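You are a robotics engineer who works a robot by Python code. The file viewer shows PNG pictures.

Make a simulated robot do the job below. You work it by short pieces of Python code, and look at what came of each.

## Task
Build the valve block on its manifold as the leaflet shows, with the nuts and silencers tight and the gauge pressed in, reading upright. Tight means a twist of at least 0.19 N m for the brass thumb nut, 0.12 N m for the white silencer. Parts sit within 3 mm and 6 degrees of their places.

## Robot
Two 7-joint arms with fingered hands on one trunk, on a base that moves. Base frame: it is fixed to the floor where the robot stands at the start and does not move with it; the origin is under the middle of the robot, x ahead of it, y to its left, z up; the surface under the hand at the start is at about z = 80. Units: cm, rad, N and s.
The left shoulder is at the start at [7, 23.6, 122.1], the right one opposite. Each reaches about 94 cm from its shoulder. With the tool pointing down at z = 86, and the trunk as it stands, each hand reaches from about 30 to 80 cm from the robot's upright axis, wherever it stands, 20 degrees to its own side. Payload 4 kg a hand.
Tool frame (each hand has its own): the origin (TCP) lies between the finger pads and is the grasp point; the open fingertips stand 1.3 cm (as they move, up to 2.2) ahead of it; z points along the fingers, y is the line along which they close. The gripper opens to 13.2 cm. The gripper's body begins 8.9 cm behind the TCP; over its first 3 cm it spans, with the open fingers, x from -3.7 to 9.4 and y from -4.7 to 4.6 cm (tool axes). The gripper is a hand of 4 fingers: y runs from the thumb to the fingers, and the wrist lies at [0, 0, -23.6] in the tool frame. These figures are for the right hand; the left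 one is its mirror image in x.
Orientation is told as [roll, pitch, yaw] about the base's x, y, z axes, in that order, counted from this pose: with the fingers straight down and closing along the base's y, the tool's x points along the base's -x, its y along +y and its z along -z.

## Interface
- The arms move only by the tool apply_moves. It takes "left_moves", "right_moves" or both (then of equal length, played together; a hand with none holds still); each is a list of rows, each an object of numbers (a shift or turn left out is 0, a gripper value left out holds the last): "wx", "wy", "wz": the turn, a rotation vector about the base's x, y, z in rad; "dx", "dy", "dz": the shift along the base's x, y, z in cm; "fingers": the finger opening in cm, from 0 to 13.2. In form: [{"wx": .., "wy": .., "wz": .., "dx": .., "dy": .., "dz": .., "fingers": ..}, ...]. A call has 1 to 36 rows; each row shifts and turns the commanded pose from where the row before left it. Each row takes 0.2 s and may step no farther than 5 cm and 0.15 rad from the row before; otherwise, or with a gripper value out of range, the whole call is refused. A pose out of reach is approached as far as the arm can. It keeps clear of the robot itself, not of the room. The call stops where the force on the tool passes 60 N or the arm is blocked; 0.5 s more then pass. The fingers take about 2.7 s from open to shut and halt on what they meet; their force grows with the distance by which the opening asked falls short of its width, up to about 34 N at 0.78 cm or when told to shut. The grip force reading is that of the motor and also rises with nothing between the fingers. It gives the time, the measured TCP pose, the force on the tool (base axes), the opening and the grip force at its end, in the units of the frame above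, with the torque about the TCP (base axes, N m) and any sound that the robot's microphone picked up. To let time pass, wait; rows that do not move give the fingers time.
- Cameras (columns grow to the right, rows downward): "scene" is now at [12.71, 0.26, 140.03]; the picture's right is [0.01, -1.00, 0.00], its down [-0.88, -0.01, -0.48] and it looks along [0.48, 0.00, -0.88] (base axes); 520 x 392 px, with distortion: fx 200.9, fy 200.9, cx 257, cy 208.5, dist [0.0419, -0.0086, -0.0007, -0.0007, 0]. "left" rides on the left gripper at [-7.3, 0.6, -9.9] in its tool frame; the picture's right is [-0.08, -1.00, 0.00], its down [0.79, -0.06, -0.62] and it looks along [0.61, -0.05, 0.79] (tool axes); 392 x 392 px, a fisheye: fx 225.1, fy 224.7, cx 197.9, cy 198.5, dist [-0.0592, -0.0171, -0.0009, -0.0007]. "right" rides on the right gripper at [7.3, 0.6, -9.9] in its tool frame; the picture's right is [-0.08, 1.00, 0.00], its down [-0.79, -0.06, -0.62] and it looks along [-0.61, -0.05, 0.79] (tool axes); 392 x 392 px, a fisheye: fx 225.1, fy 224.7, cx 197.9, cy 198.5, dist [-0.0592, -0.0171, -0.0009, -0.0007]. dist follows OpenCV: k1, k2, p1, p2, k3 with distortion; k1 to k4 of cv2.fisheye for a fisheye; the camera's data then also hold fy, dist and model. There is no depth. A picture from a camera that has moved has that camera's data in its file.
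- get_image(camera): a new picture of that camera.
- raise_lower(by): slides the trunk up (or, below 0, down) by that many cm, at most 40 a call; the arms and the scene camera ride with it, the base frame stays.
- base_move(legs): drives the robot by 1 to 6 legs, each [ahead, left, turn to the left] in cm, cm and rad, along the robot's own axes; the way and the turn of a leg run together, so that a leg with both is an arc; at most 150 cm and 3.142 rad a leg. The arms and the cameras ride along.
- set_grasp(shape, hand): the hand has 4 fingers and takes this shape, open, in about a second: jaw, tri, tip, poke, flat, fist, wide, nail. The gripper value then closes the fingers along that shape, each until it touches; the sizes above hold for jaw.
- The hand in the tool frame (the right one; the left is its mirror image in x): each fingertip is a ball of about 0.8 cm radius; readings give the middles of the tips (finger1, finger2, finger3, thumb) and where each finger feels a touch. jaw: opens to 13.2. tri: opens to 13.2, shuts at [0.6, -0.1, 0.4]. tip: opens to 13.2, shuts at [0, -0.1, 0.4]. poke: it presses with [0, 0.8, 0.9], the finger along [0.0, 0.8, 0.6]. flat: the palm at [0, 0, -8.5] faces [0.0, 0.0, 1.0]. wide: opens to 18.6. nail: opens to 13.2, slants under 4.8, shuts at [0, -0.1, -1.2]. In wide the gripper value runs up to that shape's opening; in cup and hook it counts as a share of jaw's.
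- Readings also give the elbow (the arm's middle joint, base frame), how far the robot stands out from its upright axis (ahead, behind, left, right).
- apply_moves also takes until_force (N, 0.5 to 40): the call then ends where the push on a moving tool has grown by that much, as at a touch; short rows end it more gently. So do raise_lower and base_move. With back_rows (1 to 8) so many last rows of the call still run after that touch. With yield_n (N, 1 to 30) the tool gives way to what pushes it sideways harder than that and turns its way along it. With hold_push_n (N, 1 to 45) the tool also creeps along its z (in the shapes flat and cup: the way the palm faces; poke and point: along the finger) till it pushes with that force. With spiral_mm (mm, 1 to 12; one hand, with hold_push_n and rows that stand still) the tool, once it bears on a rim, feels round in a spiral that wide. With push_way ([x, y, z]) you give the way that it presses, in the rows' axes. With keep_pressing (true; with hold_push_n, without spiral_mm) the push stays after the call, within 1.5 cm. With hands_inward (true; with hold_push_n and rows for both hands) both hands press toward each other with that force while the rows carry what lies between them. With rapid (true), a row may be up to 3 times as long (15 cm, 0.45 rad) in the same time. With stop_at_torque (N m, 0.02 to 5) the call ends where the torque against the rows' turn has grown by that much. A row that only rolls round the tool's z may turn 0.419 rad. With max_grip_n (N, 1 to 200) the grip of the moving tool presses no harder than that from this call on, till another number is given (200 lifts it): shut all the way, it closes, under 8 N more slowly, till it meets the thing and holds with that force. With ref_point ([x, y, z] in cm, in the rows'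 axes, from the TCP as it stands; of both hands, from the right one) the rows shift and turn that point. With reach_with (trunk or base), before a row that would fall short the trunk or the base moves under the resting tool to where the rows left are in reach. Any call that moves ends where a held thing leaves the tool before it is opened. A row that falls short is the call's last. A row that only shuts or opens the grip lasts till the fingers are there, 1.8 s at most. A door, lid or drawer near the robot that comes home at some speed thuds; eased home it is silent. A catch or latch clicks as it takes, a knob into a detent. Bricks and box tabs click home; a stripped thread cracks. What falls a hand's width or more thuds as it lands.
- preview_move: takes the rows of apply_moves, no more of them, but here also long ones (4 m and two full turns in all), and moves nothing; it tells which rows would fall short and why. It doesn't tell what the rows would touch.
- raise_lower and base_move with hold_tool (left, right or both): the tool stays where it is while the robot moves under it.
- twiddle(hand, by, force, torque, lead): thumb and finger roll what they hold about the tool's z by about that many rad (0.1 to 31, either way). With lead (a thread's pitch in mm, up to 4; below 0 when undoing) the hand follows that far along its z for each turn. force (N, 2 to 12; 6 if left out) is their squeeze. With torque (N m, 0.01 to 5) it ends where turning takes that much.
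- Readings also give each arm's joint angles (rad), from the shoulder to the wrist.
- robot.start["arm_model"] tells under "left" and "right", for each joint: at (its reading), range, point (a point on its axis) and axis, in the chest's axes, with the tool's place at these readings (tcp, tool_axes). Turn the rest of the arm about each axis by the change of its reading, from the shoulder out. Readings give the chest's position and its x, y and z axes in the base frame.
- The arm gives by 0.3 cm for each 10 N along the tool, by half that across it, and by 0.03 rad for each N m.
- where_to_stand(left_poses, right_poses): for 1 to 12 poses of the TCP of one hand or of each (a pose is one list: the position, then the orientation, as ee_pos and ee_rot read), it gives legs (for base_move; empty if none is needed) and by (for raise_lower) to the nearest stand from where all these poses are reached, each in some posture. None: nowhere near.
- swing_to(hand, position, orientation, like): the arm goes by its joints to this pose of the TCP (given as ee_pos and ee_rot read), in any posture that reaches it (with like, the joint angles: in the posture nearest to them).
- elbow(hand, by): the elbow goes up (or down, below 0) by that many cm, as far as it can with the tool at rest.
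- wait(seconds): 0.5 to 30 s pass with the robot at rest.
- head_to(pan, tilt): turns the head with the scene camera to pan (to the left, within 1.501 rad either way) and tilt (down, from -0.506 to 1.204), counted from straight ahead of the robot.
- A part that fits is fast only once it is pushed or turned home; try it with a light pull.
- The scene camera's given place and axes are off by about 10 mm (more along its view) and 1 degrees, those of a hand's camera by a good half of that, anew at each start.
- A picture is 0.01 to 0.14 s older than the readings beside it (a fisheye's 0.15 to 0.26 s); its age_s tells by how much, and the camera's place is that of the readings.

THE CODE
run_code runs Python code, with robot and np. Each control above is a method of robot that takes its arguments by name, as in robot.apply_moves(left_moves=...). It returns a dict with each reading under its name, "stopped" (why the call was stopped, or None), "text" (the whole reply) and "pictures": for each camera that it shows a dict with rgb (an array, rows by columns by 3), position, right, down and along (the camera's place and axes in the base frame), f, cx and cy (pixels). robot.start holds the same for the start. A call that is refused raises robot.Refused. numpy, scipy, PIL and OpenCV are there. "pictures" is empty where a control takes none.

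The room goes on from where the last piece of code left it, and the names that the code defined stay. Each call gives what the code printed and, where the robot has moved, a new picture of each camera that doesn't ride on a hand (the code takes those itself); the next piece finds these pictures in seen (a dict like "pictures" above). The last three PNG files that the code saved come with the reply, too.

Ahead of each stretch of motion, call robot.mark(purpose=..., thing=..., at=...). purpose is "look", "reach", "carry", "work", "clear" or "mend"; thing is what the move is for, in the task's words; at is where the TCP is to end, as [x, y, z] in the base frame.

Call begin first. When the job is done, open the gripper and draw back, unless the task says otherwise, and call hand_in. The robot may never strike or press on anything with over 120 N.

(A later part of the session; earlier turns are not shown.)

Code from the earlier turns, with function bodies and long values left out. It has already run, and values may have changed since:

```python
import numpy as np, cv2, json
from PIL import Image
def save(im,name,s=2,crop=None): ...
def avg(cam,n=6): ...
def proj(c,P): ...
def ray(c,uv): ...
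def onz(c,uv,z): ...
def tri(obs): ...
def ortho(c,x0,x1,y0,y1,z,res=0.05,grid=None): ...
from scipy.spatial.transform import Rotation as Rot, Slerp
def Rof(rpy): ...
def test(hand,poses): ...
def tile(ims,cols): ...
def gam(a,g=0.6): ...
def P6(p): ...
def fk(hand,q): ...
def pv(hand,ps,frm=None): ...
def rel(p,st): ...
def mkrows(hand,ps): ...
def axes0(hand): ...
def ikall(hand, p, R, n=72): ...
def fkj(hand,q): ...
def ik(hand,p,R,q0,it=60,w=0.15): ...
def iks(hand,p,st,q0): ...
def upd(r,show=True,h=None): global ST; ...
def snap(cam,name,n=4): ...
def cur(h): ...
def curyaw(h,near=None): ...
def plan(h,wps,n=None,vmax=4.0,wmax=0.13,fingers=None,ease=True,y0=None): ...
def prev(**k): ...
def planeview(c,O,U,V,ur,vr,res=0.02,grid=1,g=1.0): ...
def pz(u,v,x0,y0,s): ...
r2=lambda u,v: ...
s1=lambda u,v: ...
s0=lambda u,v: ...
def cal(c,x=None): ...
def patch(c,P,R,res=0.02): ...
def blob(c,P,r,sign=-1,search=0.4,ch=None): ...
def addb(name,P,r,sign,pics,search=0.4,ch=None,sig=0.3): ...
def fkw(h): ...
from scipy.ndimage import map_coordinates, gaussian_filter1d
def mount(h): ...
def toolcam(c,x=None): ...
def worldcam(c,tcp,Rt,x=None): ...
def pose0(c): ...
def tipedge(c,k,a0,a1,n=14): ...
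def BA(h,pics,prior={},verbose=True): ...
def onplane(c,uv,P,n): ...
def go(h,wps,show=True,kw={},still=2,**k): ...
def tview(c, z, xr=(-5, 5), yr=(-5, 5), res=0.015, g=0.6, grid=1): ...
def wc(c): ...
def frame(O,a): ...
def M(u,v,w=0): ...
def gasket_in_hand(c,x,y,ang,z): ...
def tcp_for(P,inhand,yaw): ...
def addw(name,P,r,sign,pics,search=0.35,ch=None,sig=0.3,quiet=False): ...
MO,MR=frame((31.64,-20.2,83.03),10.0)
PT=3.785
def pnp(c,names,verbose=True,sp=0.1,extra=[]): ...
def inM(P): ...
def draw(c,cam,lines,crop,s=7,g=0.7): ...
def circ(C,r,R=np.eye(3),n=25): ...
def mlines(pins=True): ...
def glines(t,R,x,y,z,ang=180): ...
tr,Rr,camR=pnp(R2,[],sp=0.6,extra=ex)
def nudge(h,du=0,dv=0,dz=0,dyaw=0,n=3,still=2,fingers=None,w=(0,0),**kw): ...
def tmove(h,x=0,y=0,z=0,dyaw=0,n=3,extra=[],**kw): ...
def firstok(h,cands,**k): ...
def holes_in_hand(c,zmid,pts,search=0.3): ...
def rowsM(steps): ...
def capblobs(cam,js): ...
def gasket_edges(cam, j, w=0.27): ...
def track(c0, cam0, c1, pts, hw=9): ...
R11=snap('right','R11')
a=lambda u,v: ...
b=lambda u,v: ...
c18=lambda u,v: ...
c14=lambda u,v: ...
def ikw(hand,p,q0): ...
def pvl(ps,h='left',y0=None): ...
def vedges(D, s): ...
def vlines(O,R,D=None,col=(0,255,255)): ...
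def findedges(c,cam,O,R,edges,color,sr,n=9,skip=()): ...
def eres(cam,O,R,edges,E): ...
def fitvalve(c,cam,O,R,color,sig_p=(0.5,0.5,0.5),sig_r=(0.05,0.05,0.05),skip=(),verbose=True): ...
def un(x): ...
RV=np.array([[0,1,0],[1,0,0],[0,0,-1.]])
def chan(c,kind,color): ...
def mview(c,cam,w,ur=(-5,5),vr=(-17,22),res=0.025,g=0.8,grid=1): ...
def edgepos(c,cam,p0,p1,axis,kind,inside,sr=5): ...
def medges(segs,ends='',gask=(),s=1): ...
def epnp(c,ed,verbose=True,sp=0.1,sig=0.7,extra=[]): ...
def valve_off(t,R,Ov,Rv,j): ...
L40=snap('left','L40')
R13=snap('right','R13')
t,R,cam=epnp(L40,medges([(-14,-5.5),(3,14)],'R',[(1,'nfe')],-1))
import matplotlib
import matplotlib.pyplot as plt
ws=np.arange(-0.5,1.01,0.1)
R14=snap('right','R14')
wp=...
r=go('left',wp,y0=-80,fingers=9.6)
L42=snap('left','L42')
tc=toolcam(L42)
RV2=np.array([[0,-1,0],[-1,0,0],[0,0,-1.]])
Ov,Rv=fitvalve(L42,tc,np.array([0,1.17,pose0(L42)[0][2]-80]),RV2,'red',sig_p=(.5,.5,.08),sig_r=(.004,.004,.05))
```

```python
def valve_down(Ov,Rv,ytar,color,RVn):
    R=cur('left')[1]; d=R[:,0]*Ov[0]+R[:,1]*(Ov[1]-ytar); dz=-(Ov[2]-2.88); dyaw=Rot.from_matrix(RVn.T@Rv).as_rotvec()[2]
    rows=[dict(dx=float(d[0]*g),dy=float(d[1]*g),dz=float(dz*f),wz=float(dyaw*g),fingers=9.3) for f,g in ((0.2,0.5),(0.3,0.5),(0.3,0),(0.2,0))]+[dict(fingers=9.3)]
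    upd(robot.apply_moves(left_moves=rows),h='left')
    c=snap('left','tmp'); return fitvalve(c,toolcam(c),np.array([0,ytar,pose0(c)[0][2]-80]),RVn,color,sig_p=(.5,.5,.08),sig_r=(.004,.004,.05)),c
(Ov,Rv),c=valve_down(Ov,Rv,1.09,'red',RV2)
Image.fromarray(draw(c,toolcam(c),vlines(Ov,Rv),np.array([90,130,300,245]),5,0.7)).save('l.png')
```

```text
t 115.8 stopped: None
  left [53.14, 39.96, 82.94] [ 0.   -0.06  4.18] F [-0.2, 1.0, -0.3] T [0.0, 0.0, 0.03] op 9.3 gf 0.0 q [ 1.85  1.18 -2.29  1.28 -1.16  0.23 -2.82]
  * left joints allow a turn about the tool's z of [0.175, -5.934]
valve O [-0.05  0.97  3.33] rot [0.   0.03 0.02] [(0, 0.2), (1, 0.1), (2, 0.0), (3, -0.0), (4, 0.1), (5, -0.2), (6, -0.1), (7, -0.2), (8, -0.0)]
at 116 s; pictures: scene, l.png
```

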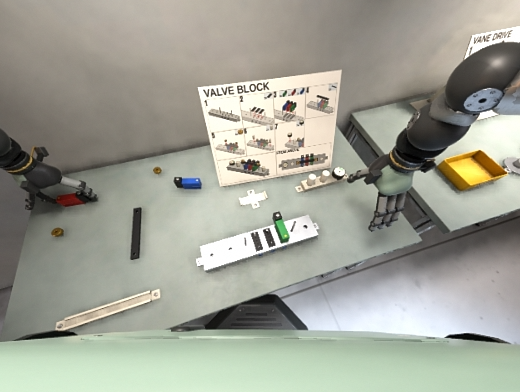

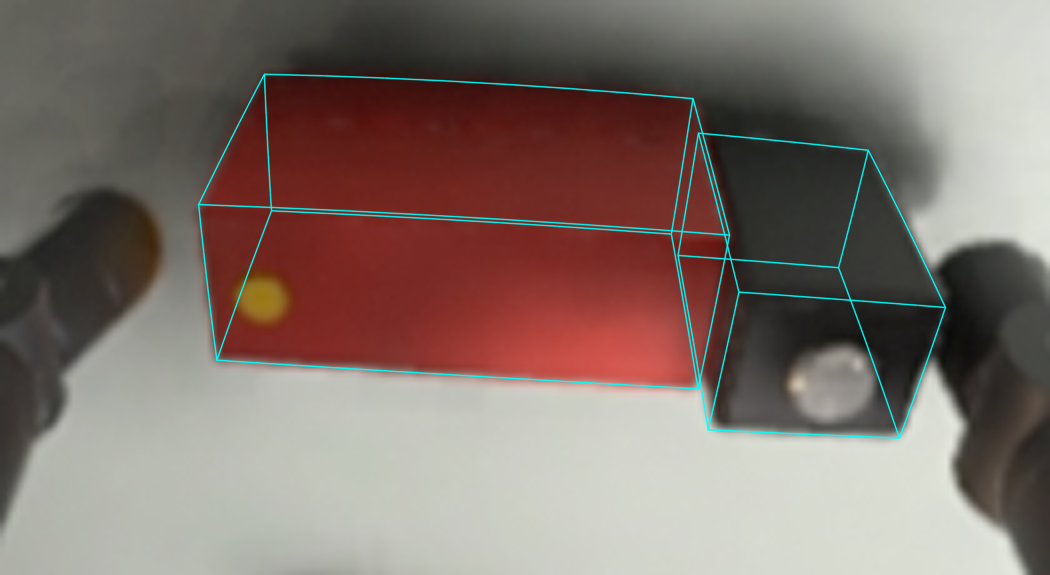

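```python
r=upd(robot.apply_moves(left_moves=[dict(fingers=7.0),dict(fingers=7.0)],max_grip_n=16),h='left'); print(r['left_fingertips'])
L43=snap('left','L43'); Ov,Rv=fitvalve(L43,toolcam(L43),np.array([0,1.05,2.9]),RV2,'red'); print(pose0(L43)[0])
T=tcp_for(M(0,0,2.3),Ov,100); print(T)
robot.mark(purpose='carry',thing='red valve',at=[float(T[0]),float(T[1]),86.4])
p=cur('left')[0]
wp=firstok('left',[[(p[0],p[1],85,4.5),(52,34,88,15),(46,10,91,50),(37,-13,94,88),(T[0],T[1],93.3,100),(T[0],T[1],T[2],100)]],y0=4,vmax=3.8)
```

```text
t 117.3 stopped: None
  left [53.15, 39.94, 82.99] [ 0.06 -0.17  4.18] F [-0.7, -0.7, 0.4] T [0.01, 0.0, 0.03] op 7.6 gf 16.0 q [ 1.85  1.18 -2.29  1.28 -1.16  0.23 -2.82]
  * left_mean force [-0.17, 0.01, 0.03]
  * left_touch [None, [0.03, 4.14, 0.55], None, [0.0, -4.12, 0.37]]
  * right_mean force [0.27, 0.04, 0.07]
  * left joints allow a turn about the tool's z of [0.175, -5.934]
[[-2.29, 8.48, 0.03], [0.0, 4.67, 0.5], [2.31, 8.47, 0.12], [0.01, -4.86, 0.39]]
valve O [-0.03  1.14  2.97] rot [ 0.33 -0.39  0.22] [(0, 0.0), (1, 0.1), (2, 0.2), (3, -0.0), (4, 0.2), (5, -0.3), (6, -0.2), (7, -0.2), (8, -0.0)]
[53.20483653 39.99573152 82.90386029]
[ 32.63924884 -20.05568796  88.29783548]
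0 ok 24
at 117 s; pictures: scene
```

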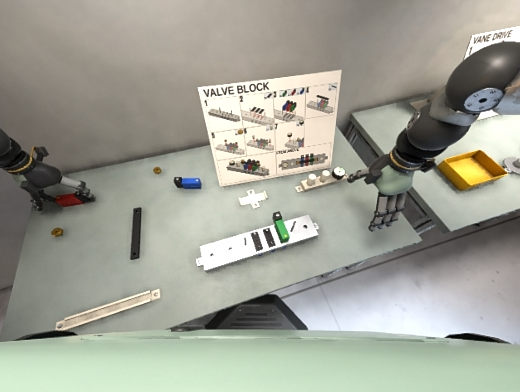

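```python
r=go('left',wp,y0=4,vmax=3.8,still=3)
L44=snap('left','L44'); R15=snap('right','R15')
Ov,Rv=fitvalve(L44,toolcam(L44),Ov,Rv,'red')
GT=0.3; GOFF={-1:(0.04,-0.06),0:(-0.02,0.0),1:(-0.04,0.03)}
ED=medges([(1.5,16)],'',[(1,'nfe'),(0,'nh')],1)
t,R,cam=epnp(L44,ED); O,Rw=valve_off(t,R,Ov,Rv,0)
Image.fromarray(draw(L44,cam,vlines(O,Rw)+mlines()+glines(M(0,0,0),MR,0,0,0,0)[:1],np.array([100,10,300,260]),5,0.7)).save('l.png')
```

```text
t 123.4 stopped: None
  left [32.84, -19.88, 88.13] [  0.17   0.17 100.1 ] F [-0.1, -0.6, -2.0] T [-0.04, 0.01, 0.03] op 8.06 gf 15.9 q [ 1.86  0.08 -1.94  2.04 -1.13  0.11  0.67]
  * left_mean force [-0.09, -0.31, -1.17]
  * left_touch [None, [0.06, 4.07, 0.58], None, [-0.03, -4.14, 0.45]]
  * right_mean force [-0.26, 0.07, -0.13]
  * left joints allow a turn about the tool's z of [3.84, -2.269]
valve O [-0.11  1.16  2.88] rot [ 2.39 -0.46  0.18] [(0, 0.0), (1, 0.0), (2, 0.1), (3, -0.1), (4, 0.2), (5, 0.0), (6, -0.3), (7, -0.3), (8, 0.0)]
epnp d [-0.04  0.02  0.12] [-0.   -0.    0.17] [(0, 0.1), (1, 0.2), (2, -0.0), (3, -0.2), (4, -0.3), (5, -0.1), (6, -0.3), (7, -0.1), (8, -0.2)]
hole offsets [[0.13, 0.25, 2.37], [0.13, 0.23, 2.32]] rot u,v,w [ 2.59 -0.68  0.31]
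at 123 s; pictures: scene, l.png
```

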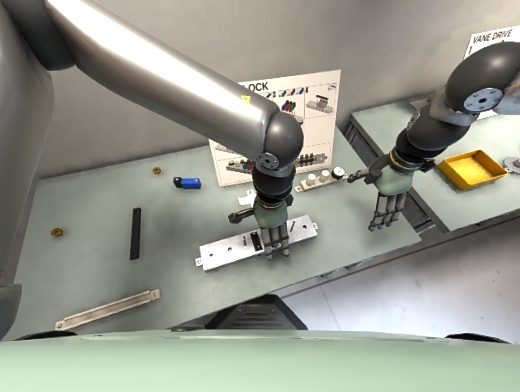

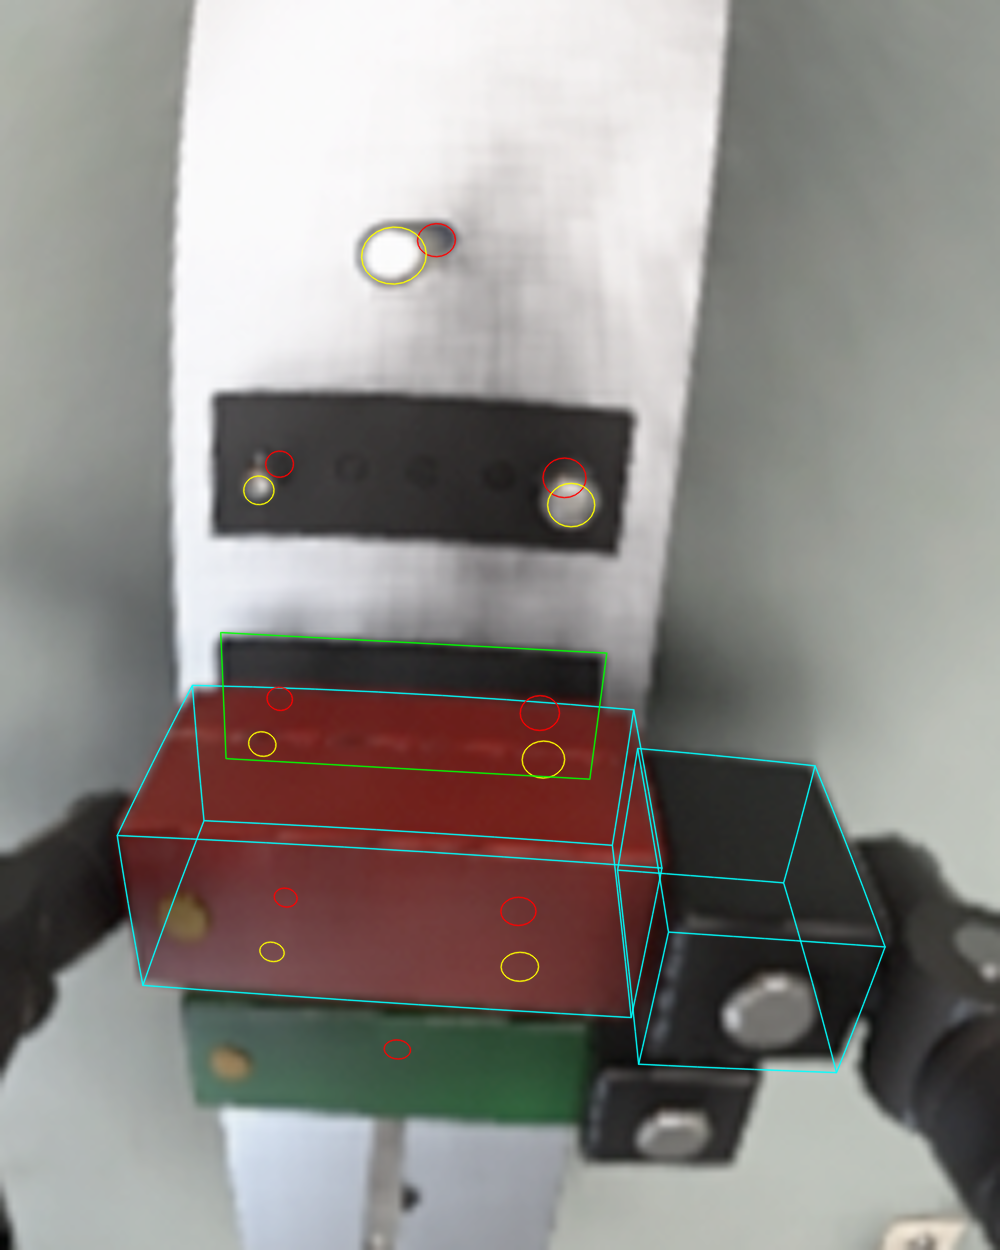

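```python
O43,R43=fitvalve(L43,toolcam(L43),np.array([0,1.05,2.9]),RV2,'red')
for c in (L43,L44):
    tc=toolcam(c); print(blob(tc,O43+R43@[-2.3,0,3.5],0.3,1,0.5,ch=(0,1,0))[1].round(2),blob(tc,O43+R43@[4.1,0,4.5],0.45,1,0.5)[1].round(2))
Ov,Rv=fitvalve(L44,toolcam(L44),O43,R43,'red',skip=(6,),sig_r=(0.006,0.01,0.01))
O,Rw=valve_off(t,R,Ov,Rv,0)
Image.fromarray(np.vstack([draw(c,toolcam(c),vlines(Ov,Rv),np.array([110,135,300,235]),6,0.7) for c in(L43,L44)])).save('l.png')
```

```text
valve O [-0.03  1.14  2.97] rot [ 0.33 -0.39  0.22] [(0, 0.0), (1, 0.1), (2, 0.2), (3, -0.0), (4, 0.2), (5, -0.3), (6, -0.2), (7, -0.2), (8, -0.0)]
[ 0.09  3.37 -0.52] [-0.08 -2.92 -1.56]
[ 0.1   3.45 -0.52] [-0.04 -2.81 -1.56]
valve O [-0.09  1.17  2.88] rot [ 1.32 -0.24  0.08] [(0, 0.3), (1, 0.2), (2, 0.1), (3, -0.2), (4, 0.2), (5, 0.0), (7, -0.3), (8, -0.1)]
hole offsets [[0.12, 0.23, 2.36], [0.12, 0.21, 2.33]] rot u,v,w [ 1.53 -0.46  0.2 ]
at 123 s; pictures: l.png
```

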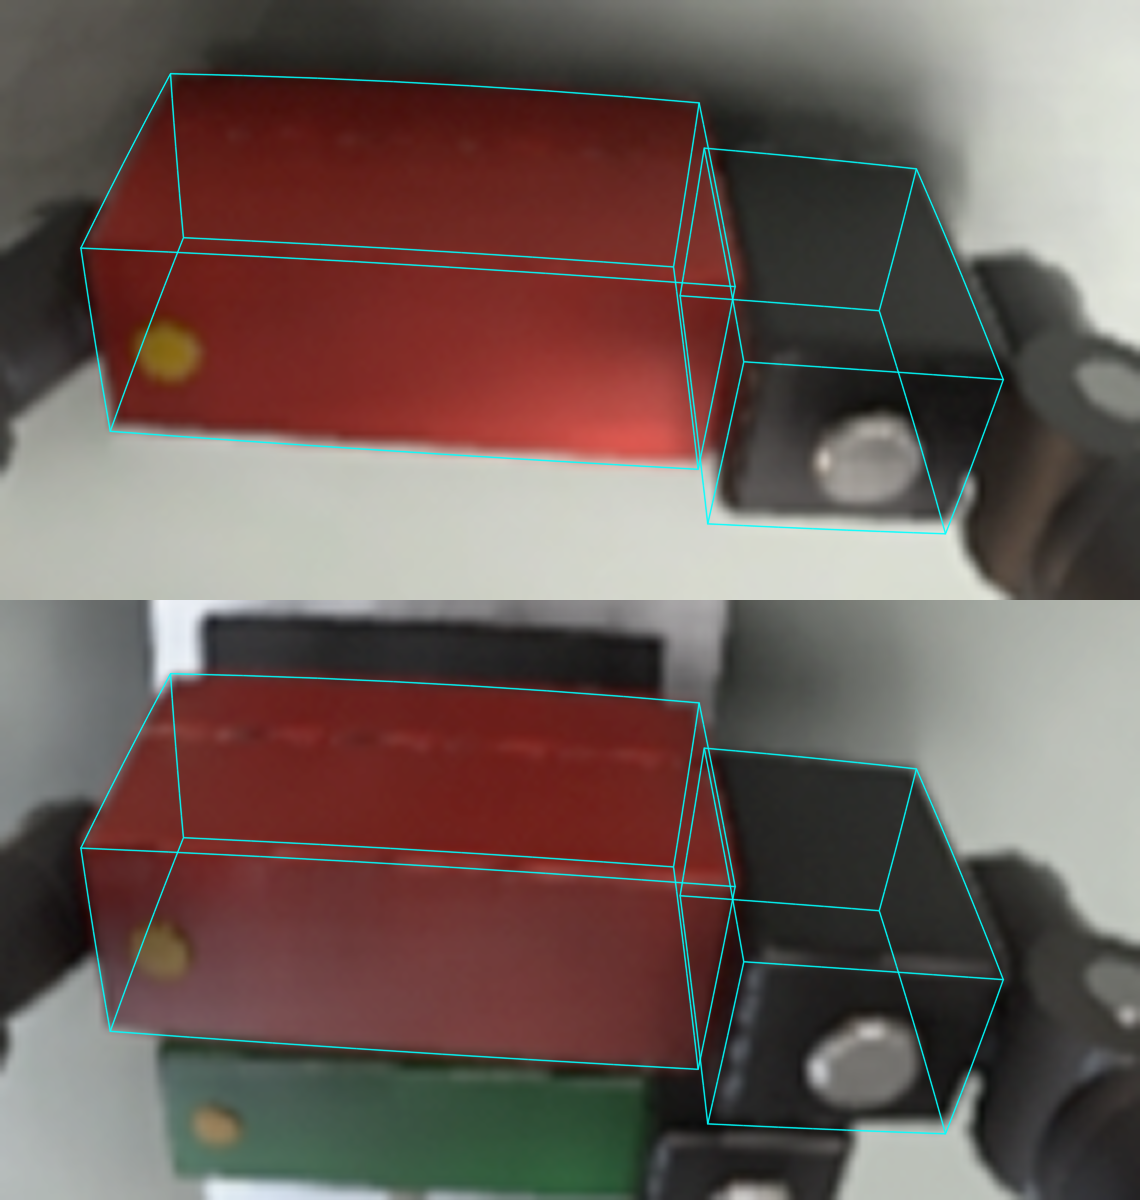

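```python
Ov,Rv=O43+[0.01,0.07,-0.03],R43
r=upd(robot.apply_moves(left_moves=rowsM([(-0.08,-0.15,-0.3),(0,0,-0.3)]+[(0,0,-0.15)]*4+[(0,0,-0.25)]*3+[(0,0,-0.12)]*4),until_force=5),h='left')
L45=snap('left','L45')
ED=medges([(1.5,16)],'',[(1,'nfe')],1)
t,R,cam=epnp(L45,ED); O,Rw=valve_off(t,R,Ov,Rv,0)
Image.fromarray(draw(L45,cam,vlines(O,Rw)+glines(M(0,0,0),MR,0,0,0,0)[:1],np.array([100,80,300,270]),5,0.7)).save('l.png')
```

```text
t 126.3 stopped: stopped in row 12 (left hand): the force on the tool changed by as much as was asked; the commanded pose now lies on the row's line, as far along as the tool got
  left [32.7, -20.04, 86.4] [6.000e-02 1.700e-01 1.001e+02] F [-0.8, -0.1, 0.4] T [0.02, 0.0, 0.03] op 8.05 gf 15.8 q [ 1.82  0.05 -1.97  2.01 -1.12  0.07  0.66]
  * left_touch [None, [-0.08, 4.05, 0.5], None, [0.1, -4.14, 0.46]]
  * left joints allow a turn about the tool's z of [3.84, -2.443]
  * stopped in row 12 (left hand) the force on the tool changed by as much as was asked; the commanded pose now lies on the row's line, as far along as the tool got
epnp d [-0.01 -0.03  0.08] [0.   0.   0.12] [(0, -0.0), (1, 0.3), (2, -0.1), (3, -0.1), (4, -0.1), (5, -0.0)]
hole offsets [[-0.03, -0.03, 0.44], [-0.03, -0.04, 0.42]] rot u,v,w [ 0.2  -0.29  0.14]
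at 126 s; pictures: scene, l.png
```

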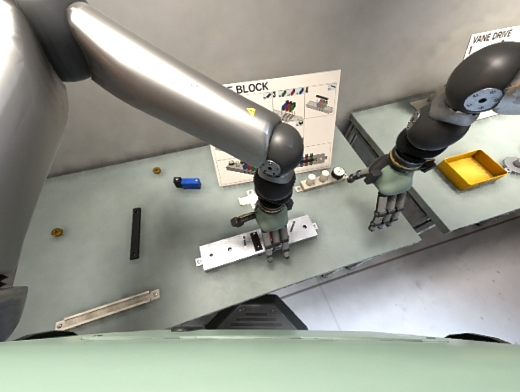

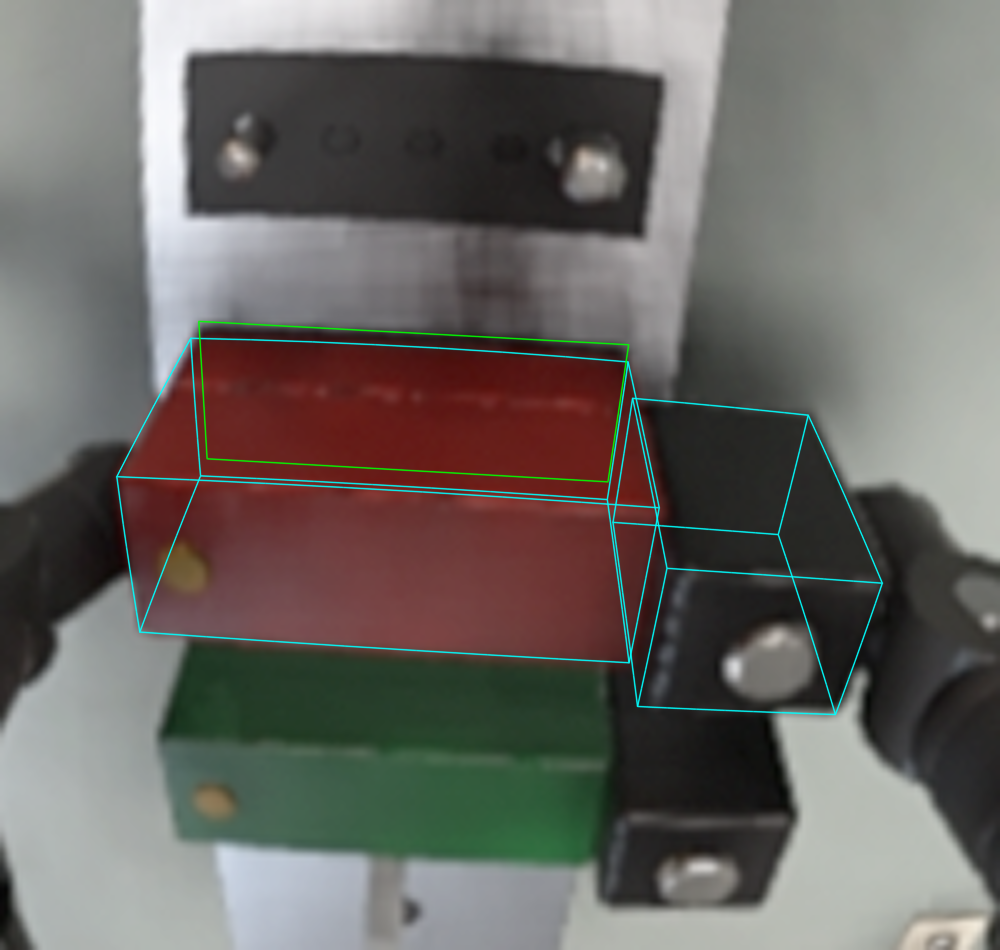

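```python
robot.mark(purpose='clear',thing='red valve',at=[32.7,-20.0,92])
r=upd(robot.apply_moves(left_moves=[dict(dz=-0.1),dict(fingers=9.6)]+[dict(dz=d,fingers=9.6) for d in (0.8,1.6,2.0,1.3)]),h='left')
L46=snap('left','L46'); R16=snap('right','R16')
robot.mark(purpose='reach',thing='blue valve',at=[55.25,4.2,82.9])
wp=firstok('left',[[(42,-6,92.8,55),(52.5,3.6,90,3),(55.25,4.2,87,-6.6)]],y0=100)
r=go('left',wp,y0=100,fingers=9.6,still=3)
L47=snap('left','L47'); tc=toolcam(L47)
Ov,Rv=fitvalve(L47,tc,np.array([0,-1.17,pose0(L47)[0][2]-80]),RV,'blue',sig_p=(.5,.5,.08),sig_r=(.004,.004,.05))
Image.fromarray(draw(L47,tc,vlines(Ov,Rv),np.array([0,20,392,260]),4,0.7)).save('l.png')
save(gam(L46['rgb'],0.7),'g.png',2)
```

```text
t 128.7 stopped: None
  left [32.7, -20.22, 91.93] [6.000e-02 1.700e-01 1.001e+02] F [0.6, -0.5, -0.3] T [-0.03, -0.01, -0.02] op 9.59 gf 0.0 q [ 1.92  0.09 -1.87  2.05 -1.18  0.18  0.69]
  * left joints allow a turn about the tool's z of [3.84, -2.269]
0 ok 18
t 133.2 stopped: None
  left [55.37, 4.35, 86.94] [-0.23  0.23 -6.47] F [-0.7, -0.1, 0.0] T [0.02, -0.03, 0.05] op 9.59 gf 0.1 q [ 1.88  0.62 -2.19  1.65 -1.11  0.22 -2.12]
  * left_mean force [0.2, -0.07, -0.16]
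  * right_mean force [-0.13, -0.08, -0.36]
  * left joints allow a turn about the tool's z of [1.047, -5.236]
valve O [ 0.02 -1.29  6.94] rot [-0.07 -0.13 -0.19] [(0, 0.1), (1, -0.1), (2, 0.2), (3, -0.3), (4, 0.1), (5, 0.1), (6, 0.0), (7, -0.1), (8, -0.1)]
at 133 s; pictures: scene, l.png, g.png
```

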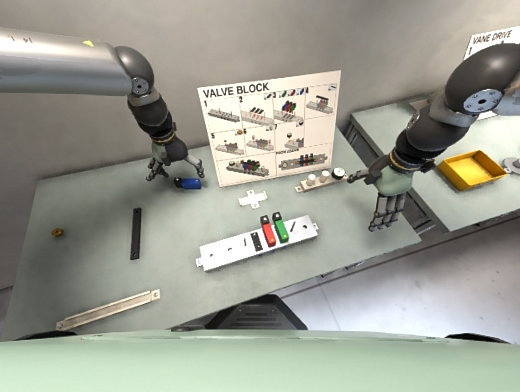

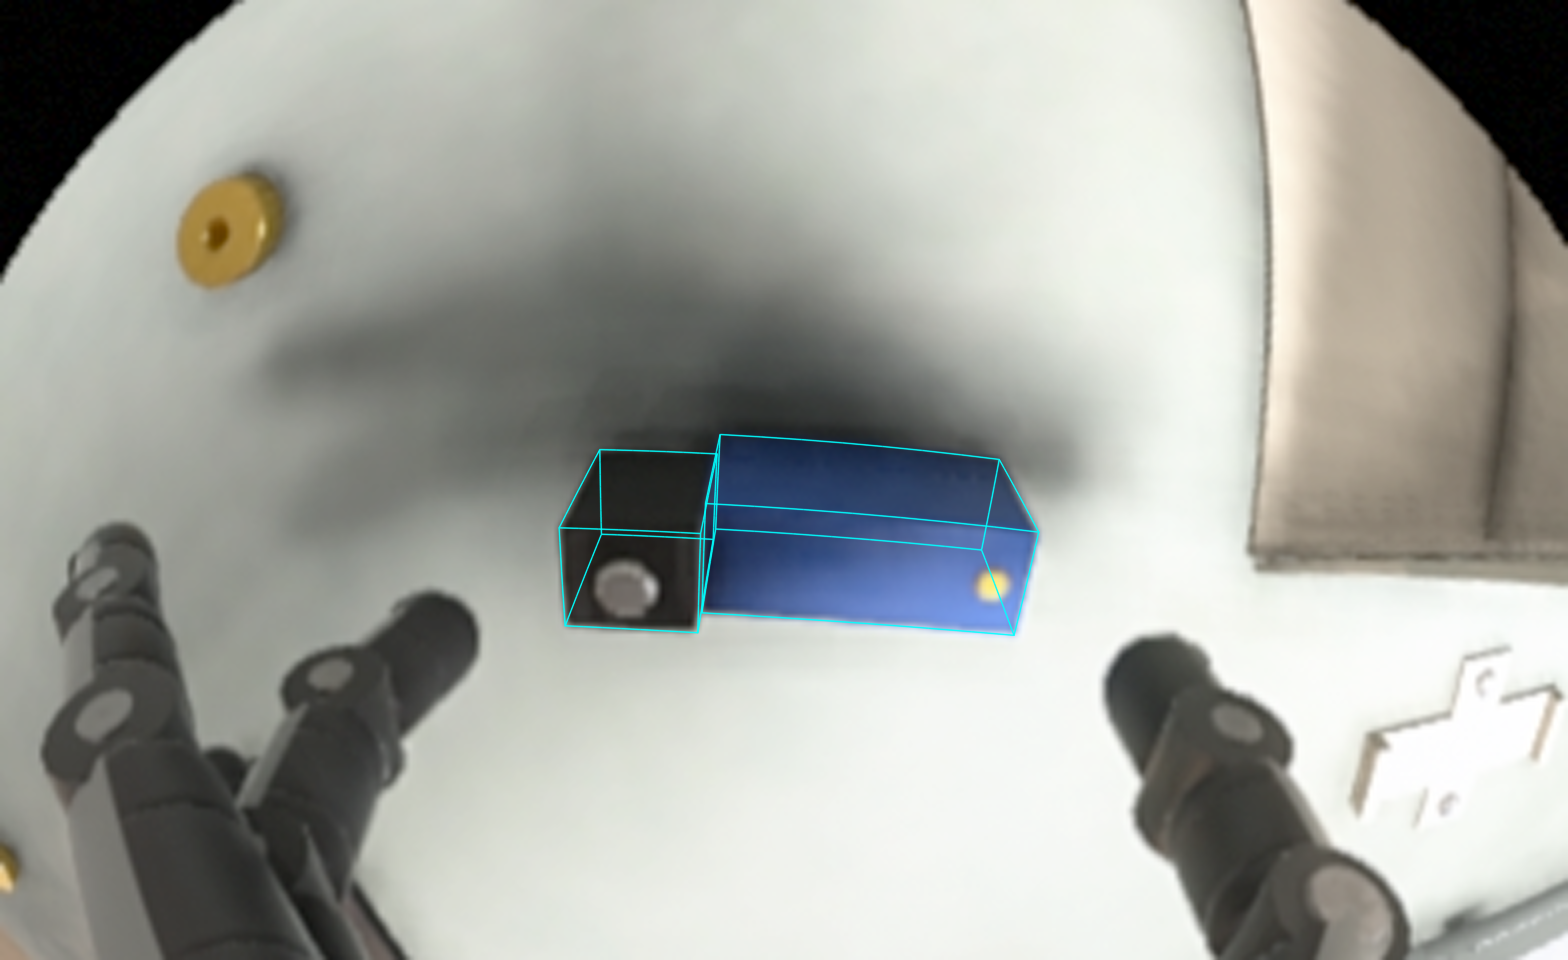

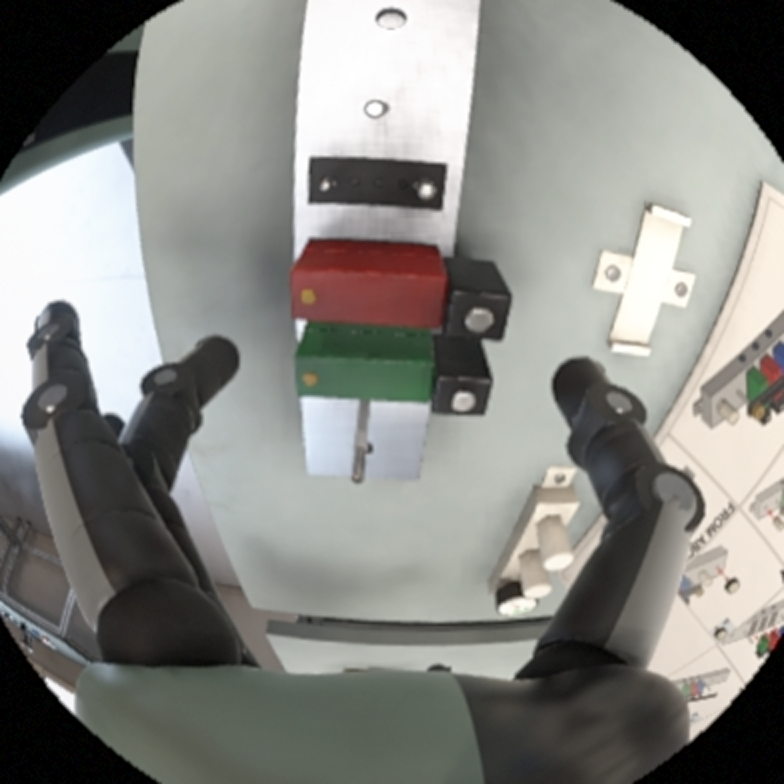

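```python
R=cur('left')[1]; d=R[:,0]*Ov[0]+R[:,1]*(Ov[1]+1.27); dz=-(Ov[2]-2.9)
rows=[dict(dx=float(d[0]*g),dy=float(d[1]*g),dz=float(dz*f),wz=-0.002*g,fingers=9.3) for f,g in ((0.2,0.5),(0.3,0.5),(0.3,0),(0.2,0))]+[dict(fingers=9.3),dict(fingers=7.0),dict(fingers=7.0)]
r=upd(robot.apply_moves(left_moves=rows,max_grip_n=16),h='left')
L48=snap('left','L48'); O48,R48=fitvalve(L48,toolcam(L48),np.array([0,-1.25,2.9]),RV,'blue'); print(pose0(L48)[0])
Image.fromarray(draw(L48,toolcam(L48),vlines(O48,R48),np.array([100,130,300,245]),5,0.7)).save('l.png')
T=tcp_for(M(0,PT,2.4),O48,-80); print(T)
p=cur('left')[0]
wp=firstok('left',[[(p[0],p[1],85,-6.6),(51,3.5,89.5,-18),(39,-9,93.5,-60),(T[0]+0.2,T[1],93.3,-80),(T[0],T[1],T[2],-80)]],y0=-6,vmax=3.5)
```

```text
t 135.8 stopped: None
  left [55.27, 4.48, 82.97] [-0.23  0.23 -6.47] F [-0.5, -1.1, 0.0] T [0.03, 0.03, 0.0] op 7.56 gf 15.9 q [ 1.8   0.61 -2.21  1.61 -1.06  0.17 -2.13]
  * left_mean force [0.03, 0.03, -0.11]
  * left_touch [None, [0.04, 4.04, 0.46], None, [-0.05, -4.23, 0.42]]
  * right_mean force [-0.15, -0.04, 0.03]
  * left joints allow a turn about the tool's z of [1.047, -5.236]
valve O [ 0.02 -1.26  2.96] rot [-0.45  0.04  0.13] [(0, 0.0), (1, 0.0), (2, 0.1), (3, -0.0), (4, 0.2), (5, -0.1), (6, -0.2), (7, 0.1), (8, -0.3)]
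[55.24734422  4.38874367 82.96110741]
[ 32.09741545 -16.29166722  88.39235289]
0 ok 16
at 136 s; pictures: scene, l.png
```

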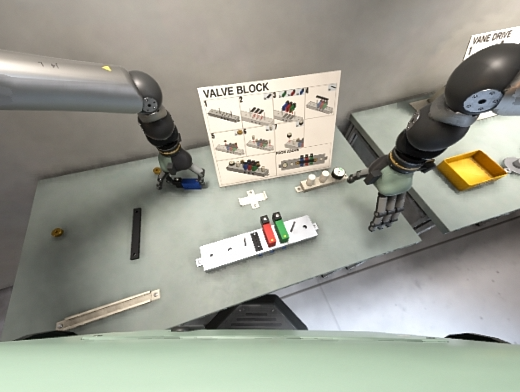

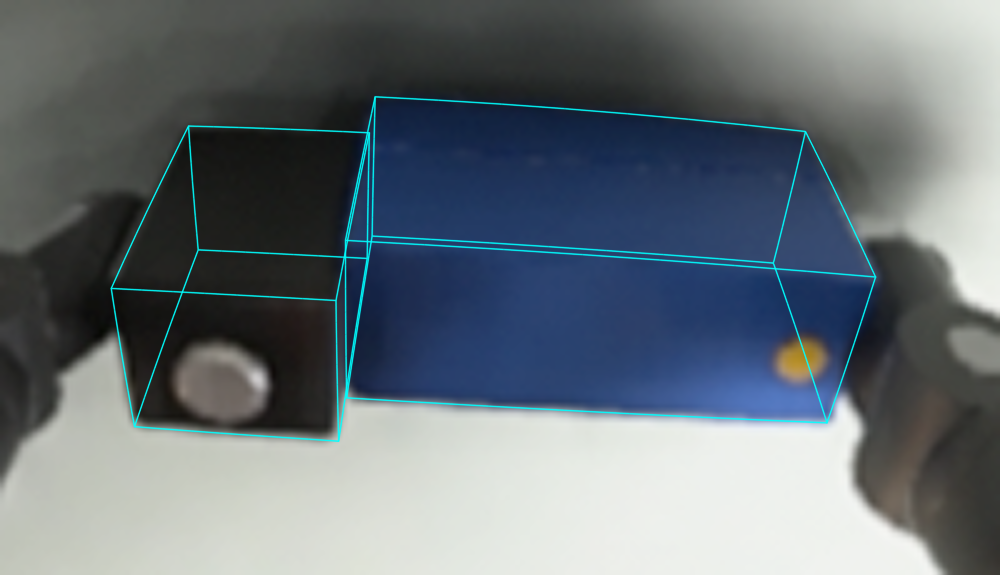

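```python
robot.mark(purpose='carry',thing='blue valve',at=[float(T[0]),float(T[1]),86.4])
wp=firstok('left',[[(p[0],p[1],85,-6.6),(51,3.5,89.5,-18),(39,-10,94,-62),(T[0]+0.2,T[1],93.6,-80),(T[0],T[1],T[2],-80)]],y0=-6,vmax=3.0)
r=go('left',wp,y0=-6,vmax=3.0,still=3)
L49=snap('left','L49'); R17=snap('right','R17')
Ov,Rv=fitvalve(L49,toolcam(L49),O48,R48,'blue',sig_r=(0.01,0.01,0.01))
cam=wc(L49)
Image.fromarray(draw(L49,cam,mlines()+vlines(M(0,0,0.43),MR)+vlines(M(0,-PT,0.43),MR),np.array([90,0,310,300]),4,0.7)).save('l.png')
```

```text
0 ok 18
t 140.1 stopped: None
  left [31.87, -16.58, 88.27] [ 6.000e-02 -1.700e-01 -8.021e+01] F [0.7, -0.5, -1.9] T [0.02, 0.02, -0.02] op 7.56 gf 15.9 q [ 1.92  0.13 -2.    2.15 -1.07  0.08 -2.44]
  * left_mean force [-0.18, -0.02, -1.14]
  * left_touch [None, [0.09, 4.01, 0.48], None, [-0.03, -4.13, 0.4]]
  * right_mean force [0.09, -0.03, -0.26]
  * left joints allow a turn about the tool's z of [0.524, -5.411]
valve O [ 0.   -1.25  2.99] rot [-0.26 -0.31 -0.13] [(0, 0.3), (1, 0.2), (2, -0.0), (3, -0.0), (4, -0.1), (5, -0.3), (6, -0.3), (7, 0.2), (8, -0.2)]
at 140 s; pictures: scene, l.png
```

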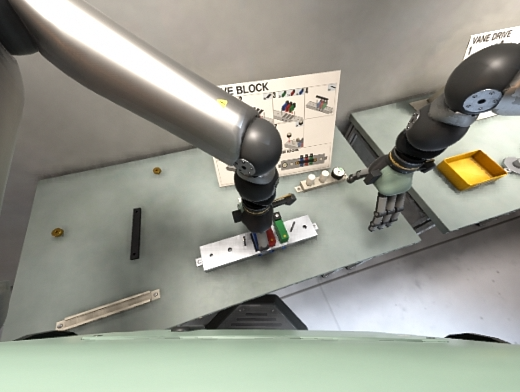

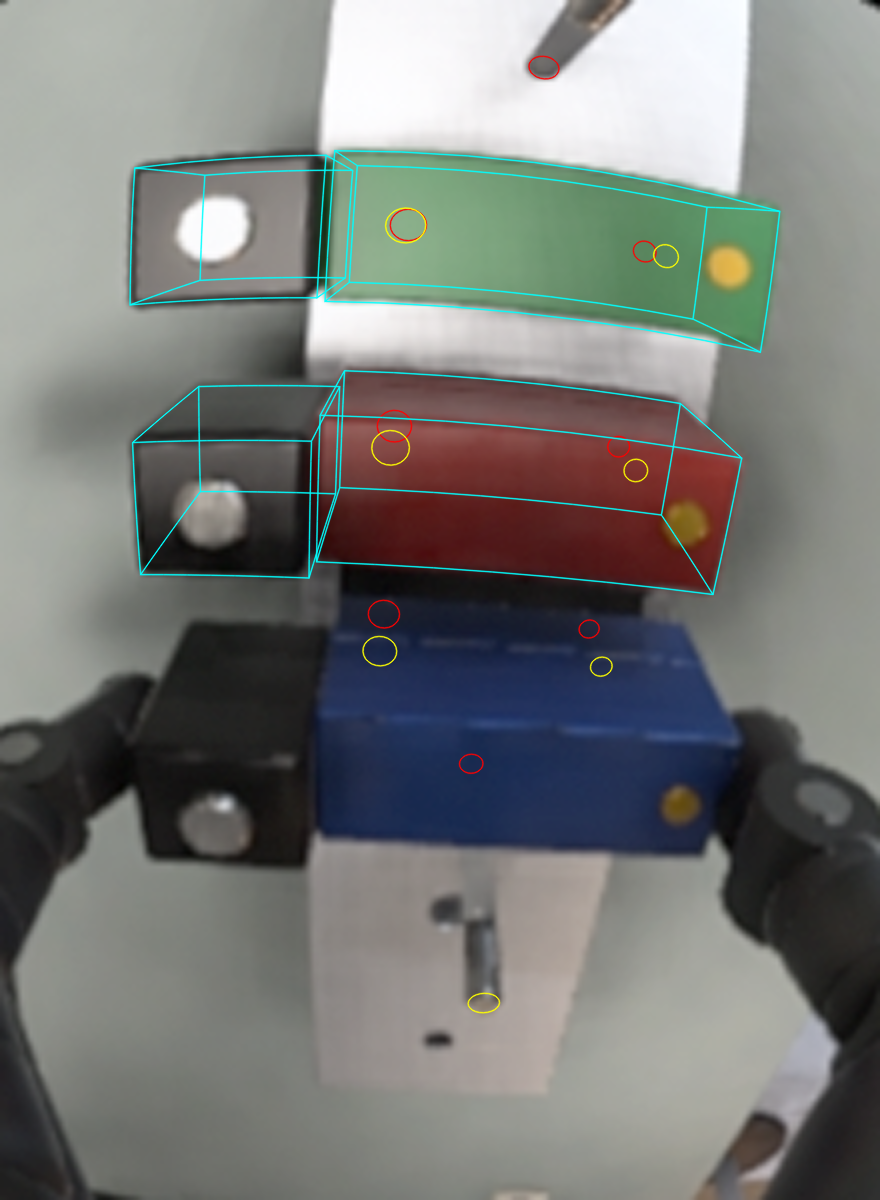

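```python
ED=medges([(-9,-5.5),(10.5,19)],'L',[],-1)
ED+=[((-2.5,-PT+s*1.09,3.87),(2.5,-PT+s*1.09,3.87),'g',(0,-PT,3.87)) for s in(-1,1)]+[((-2.88,-PT-1.09,3.87),(-2.88,-PT+1.09,3.87),'g',(0,-PT,3.87)),((-2.5,1.09,3.87),(2.5,1.09,3.87),'r',(0,0,3.87)),((-2.88,-1.09,3.87),(-2.88,1.09,3.87),'r',(0,0,3.87))]
_chan=chan
def chan(c,kind,color):
    if kind in'rgu': return _chan(c,'c',{'r':'red','g':'green','u':'blue'}[kind])
    return _chan(c,kind,color)
t,R,cam=epnp(L49,ED); O,Rw=valve_off(t,R,Ov,Rv,1)
print(blob(cam,M(0,17.1,0),.4,-1,0.6)[1], M(0,17.1,0))
```

```text
epnp d [ 0.    0.03 -0.03] [0.06 0.02 0.09] [(0, 0.1), (1, -0.2), (2, -0.0), (3, -0.2), (4, -0.0), (5, -0.1), (6, -0.3), (7, -0.5), (8, 0.2), (9, 0.1), (10, -0.0)]
hole offsets [[-0.2, -0.3, 2.24], [-0.2, -0.28, 2.23]] rot u,v,w [-0.84 -0.23 -0.36]
[28.54422407 -3.50787715 83.03      ] [28.54259115 -3.38236169 83.03      ]
at 140 s; pictures: none, as the robot has not moved
```

```python
r=upd(robot.apply_moves(left_moves=rowsM([(0.19,0.27,-0.15,0.3),(0,0,-0.3)]+[(0,0,-0.15)]*4+[(0,0,-0.25)]*3+[(0,0,-0.12)]*4),until_force=5),h='left')
L50=snap('left','L50')
t,R,cam=epnp(L50,ED); O,Rw=valve_off(t,R,Ov,Rv,1)
Image.fromarray(draw(L50,cam,vlines(O,Rw),np.array([90,0,310,300]),3,0.7)).save('l.png')
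```

```text
t 143.3 stopped: stopped in row 13 (left hand): the force on the tool changed by as much as was asked; the commanded pose now lies on the row's line, as far along as the tool got
  left [32.08, -16.19, 86.41] [ 6.000e-02 -1.700e-01 -8.021e+01] F [-1.5, -1.0, 0.2] T [-0.03, 0.05, 0.02] op 7.56 gf 15.6 q [ 1.88  0.13 -2.03  2.13 -1.06  0.04 -2.46]
  * left_touch [None, [0.0, 4.08, 0.63], None, [0.04, -4.16, 0.44]]
  * left joints allow a turn about the tool's z of [0.524, -5.411]
  * stopped in row 13 (left hand) the force on the tool changed by as much as was asked; the commanded pose now lies on the row's line, as far along as the tool got
epnp d [ 0.03  0.06 -0.03] [0.08 0.09 0.1 ] [(0, -0.0), (1, -0.3), (2, 0.0), (3, -0.2), (4, 0.1), (5, -0.1), (6, -0.3), (7, -0.7), (8, 0.3), (9, 0.3), (10, 0.0)]
hole offsets [[0.07, 0.05, 0.34], [0.07, 0.07, 0.33]] rot u,v,w [-0.82 -0.21 -0.36]
at 143 s; pictures: scene, l.png
```

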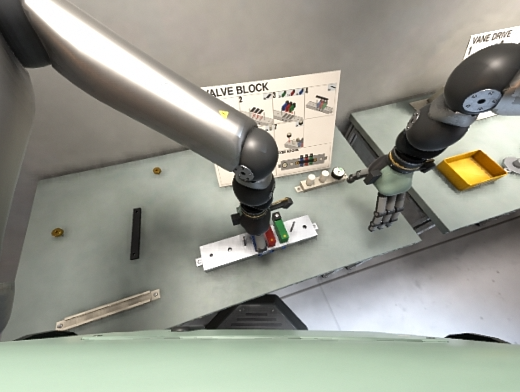

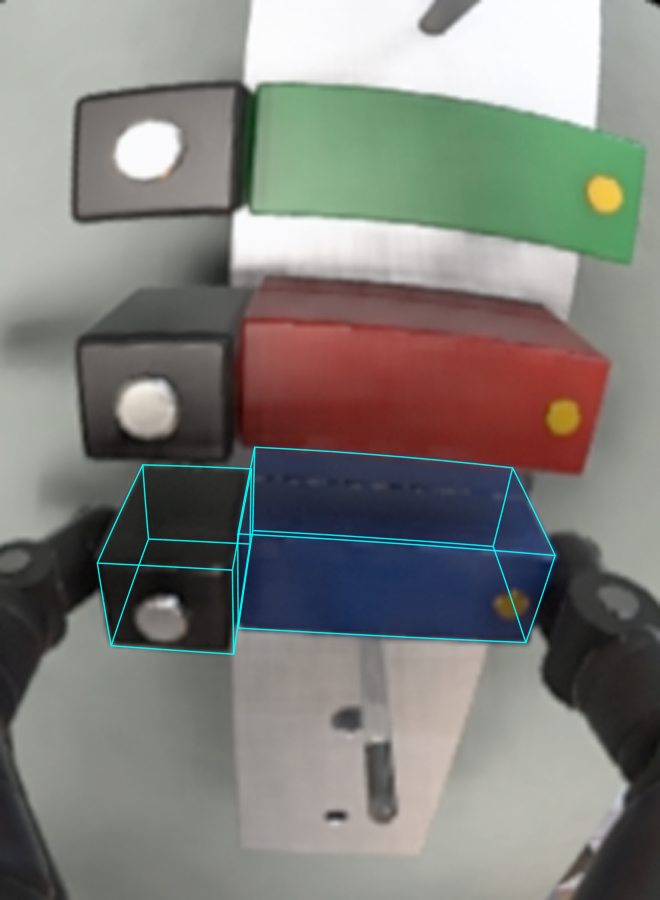

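```python
robot.mark(purpose='clear',thing='blue valve',at=[32.1,-16.2,92])
r=upd(robot.apply_moves(left_moves=[dict(fingers=9.6)]+[dict(dz=d,fingers=9.6) for d in (0.8,1.6,2.0,1.5)]),h='left')
robot.mark(purpose='reach',thing='clamp bar',at=[39.6,19.85,81.4])
upd(robot.set_grasp(shape='jaw',hand='left'),False)
L51=snap('left','L51'); R18=snap('right','R18'); save(gam(L51['rgb'],0.7),'g.png',2)
wp=firstok('left',[[(37,-7,93,-55),(40.5,9,89,-15),(39.6,19.85,84,5.2)]],y0=-80)
r=go('left',wp,y0=-80,fingers=4.5,still=3); print(r['left_fingertips'])
L52=snap('left','L52'); save(gam(L52['rgb'],0.7),'l.png',3)
Image.fromarray(tview(L52,pose0(L52)[0][2]-80.7,(-10,10),(-4,4),0.018)).save('r.png'); print(pose0(L52)[0])
```

```text
t 146.0 stopped: None
  left [32.26, -16.21, 92.32] [  0.17  -0.29 -80.21] F [0.1, 0.6, -0.6] T [-0.01, -0.02, 0.02] op 9.6 gf 0.0 q [ 1.99  0.18 -1.93  2.18 -1.11  0.17 -2.43]
  * left joints allow a turn about the tool's z of [0.524, -5.411]
0 ok 15
t 151.4 stopped: None
  left [39.67, 20.03, 84.19] [0.34 0.06 5.67] F [-0.1, 0.1, 0.1] T [0.0, 0.01, 0.01] op 4.55 gf 0.0 q [ 1.94  1.28 -2.26  2.17 -1.24 -0.1  -2.07]
  * left_mean force [0.23, -0.01, 0.05]
  * right_mean force [-0.06, -0.05, 0.22]
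  * left joints allow a turn about the tool's z of [0.873, -5.061]
[[-2.32, 2.91, 0.48], [0.01, 3.08, 0.56], [2.3, 3.09, 0.45], [-0.06, -3.18, 0.3]]
[39.63761356 19.94336923 84.10298089]
at 151 s; pictures: scene, g.png, l.png, r.png
```

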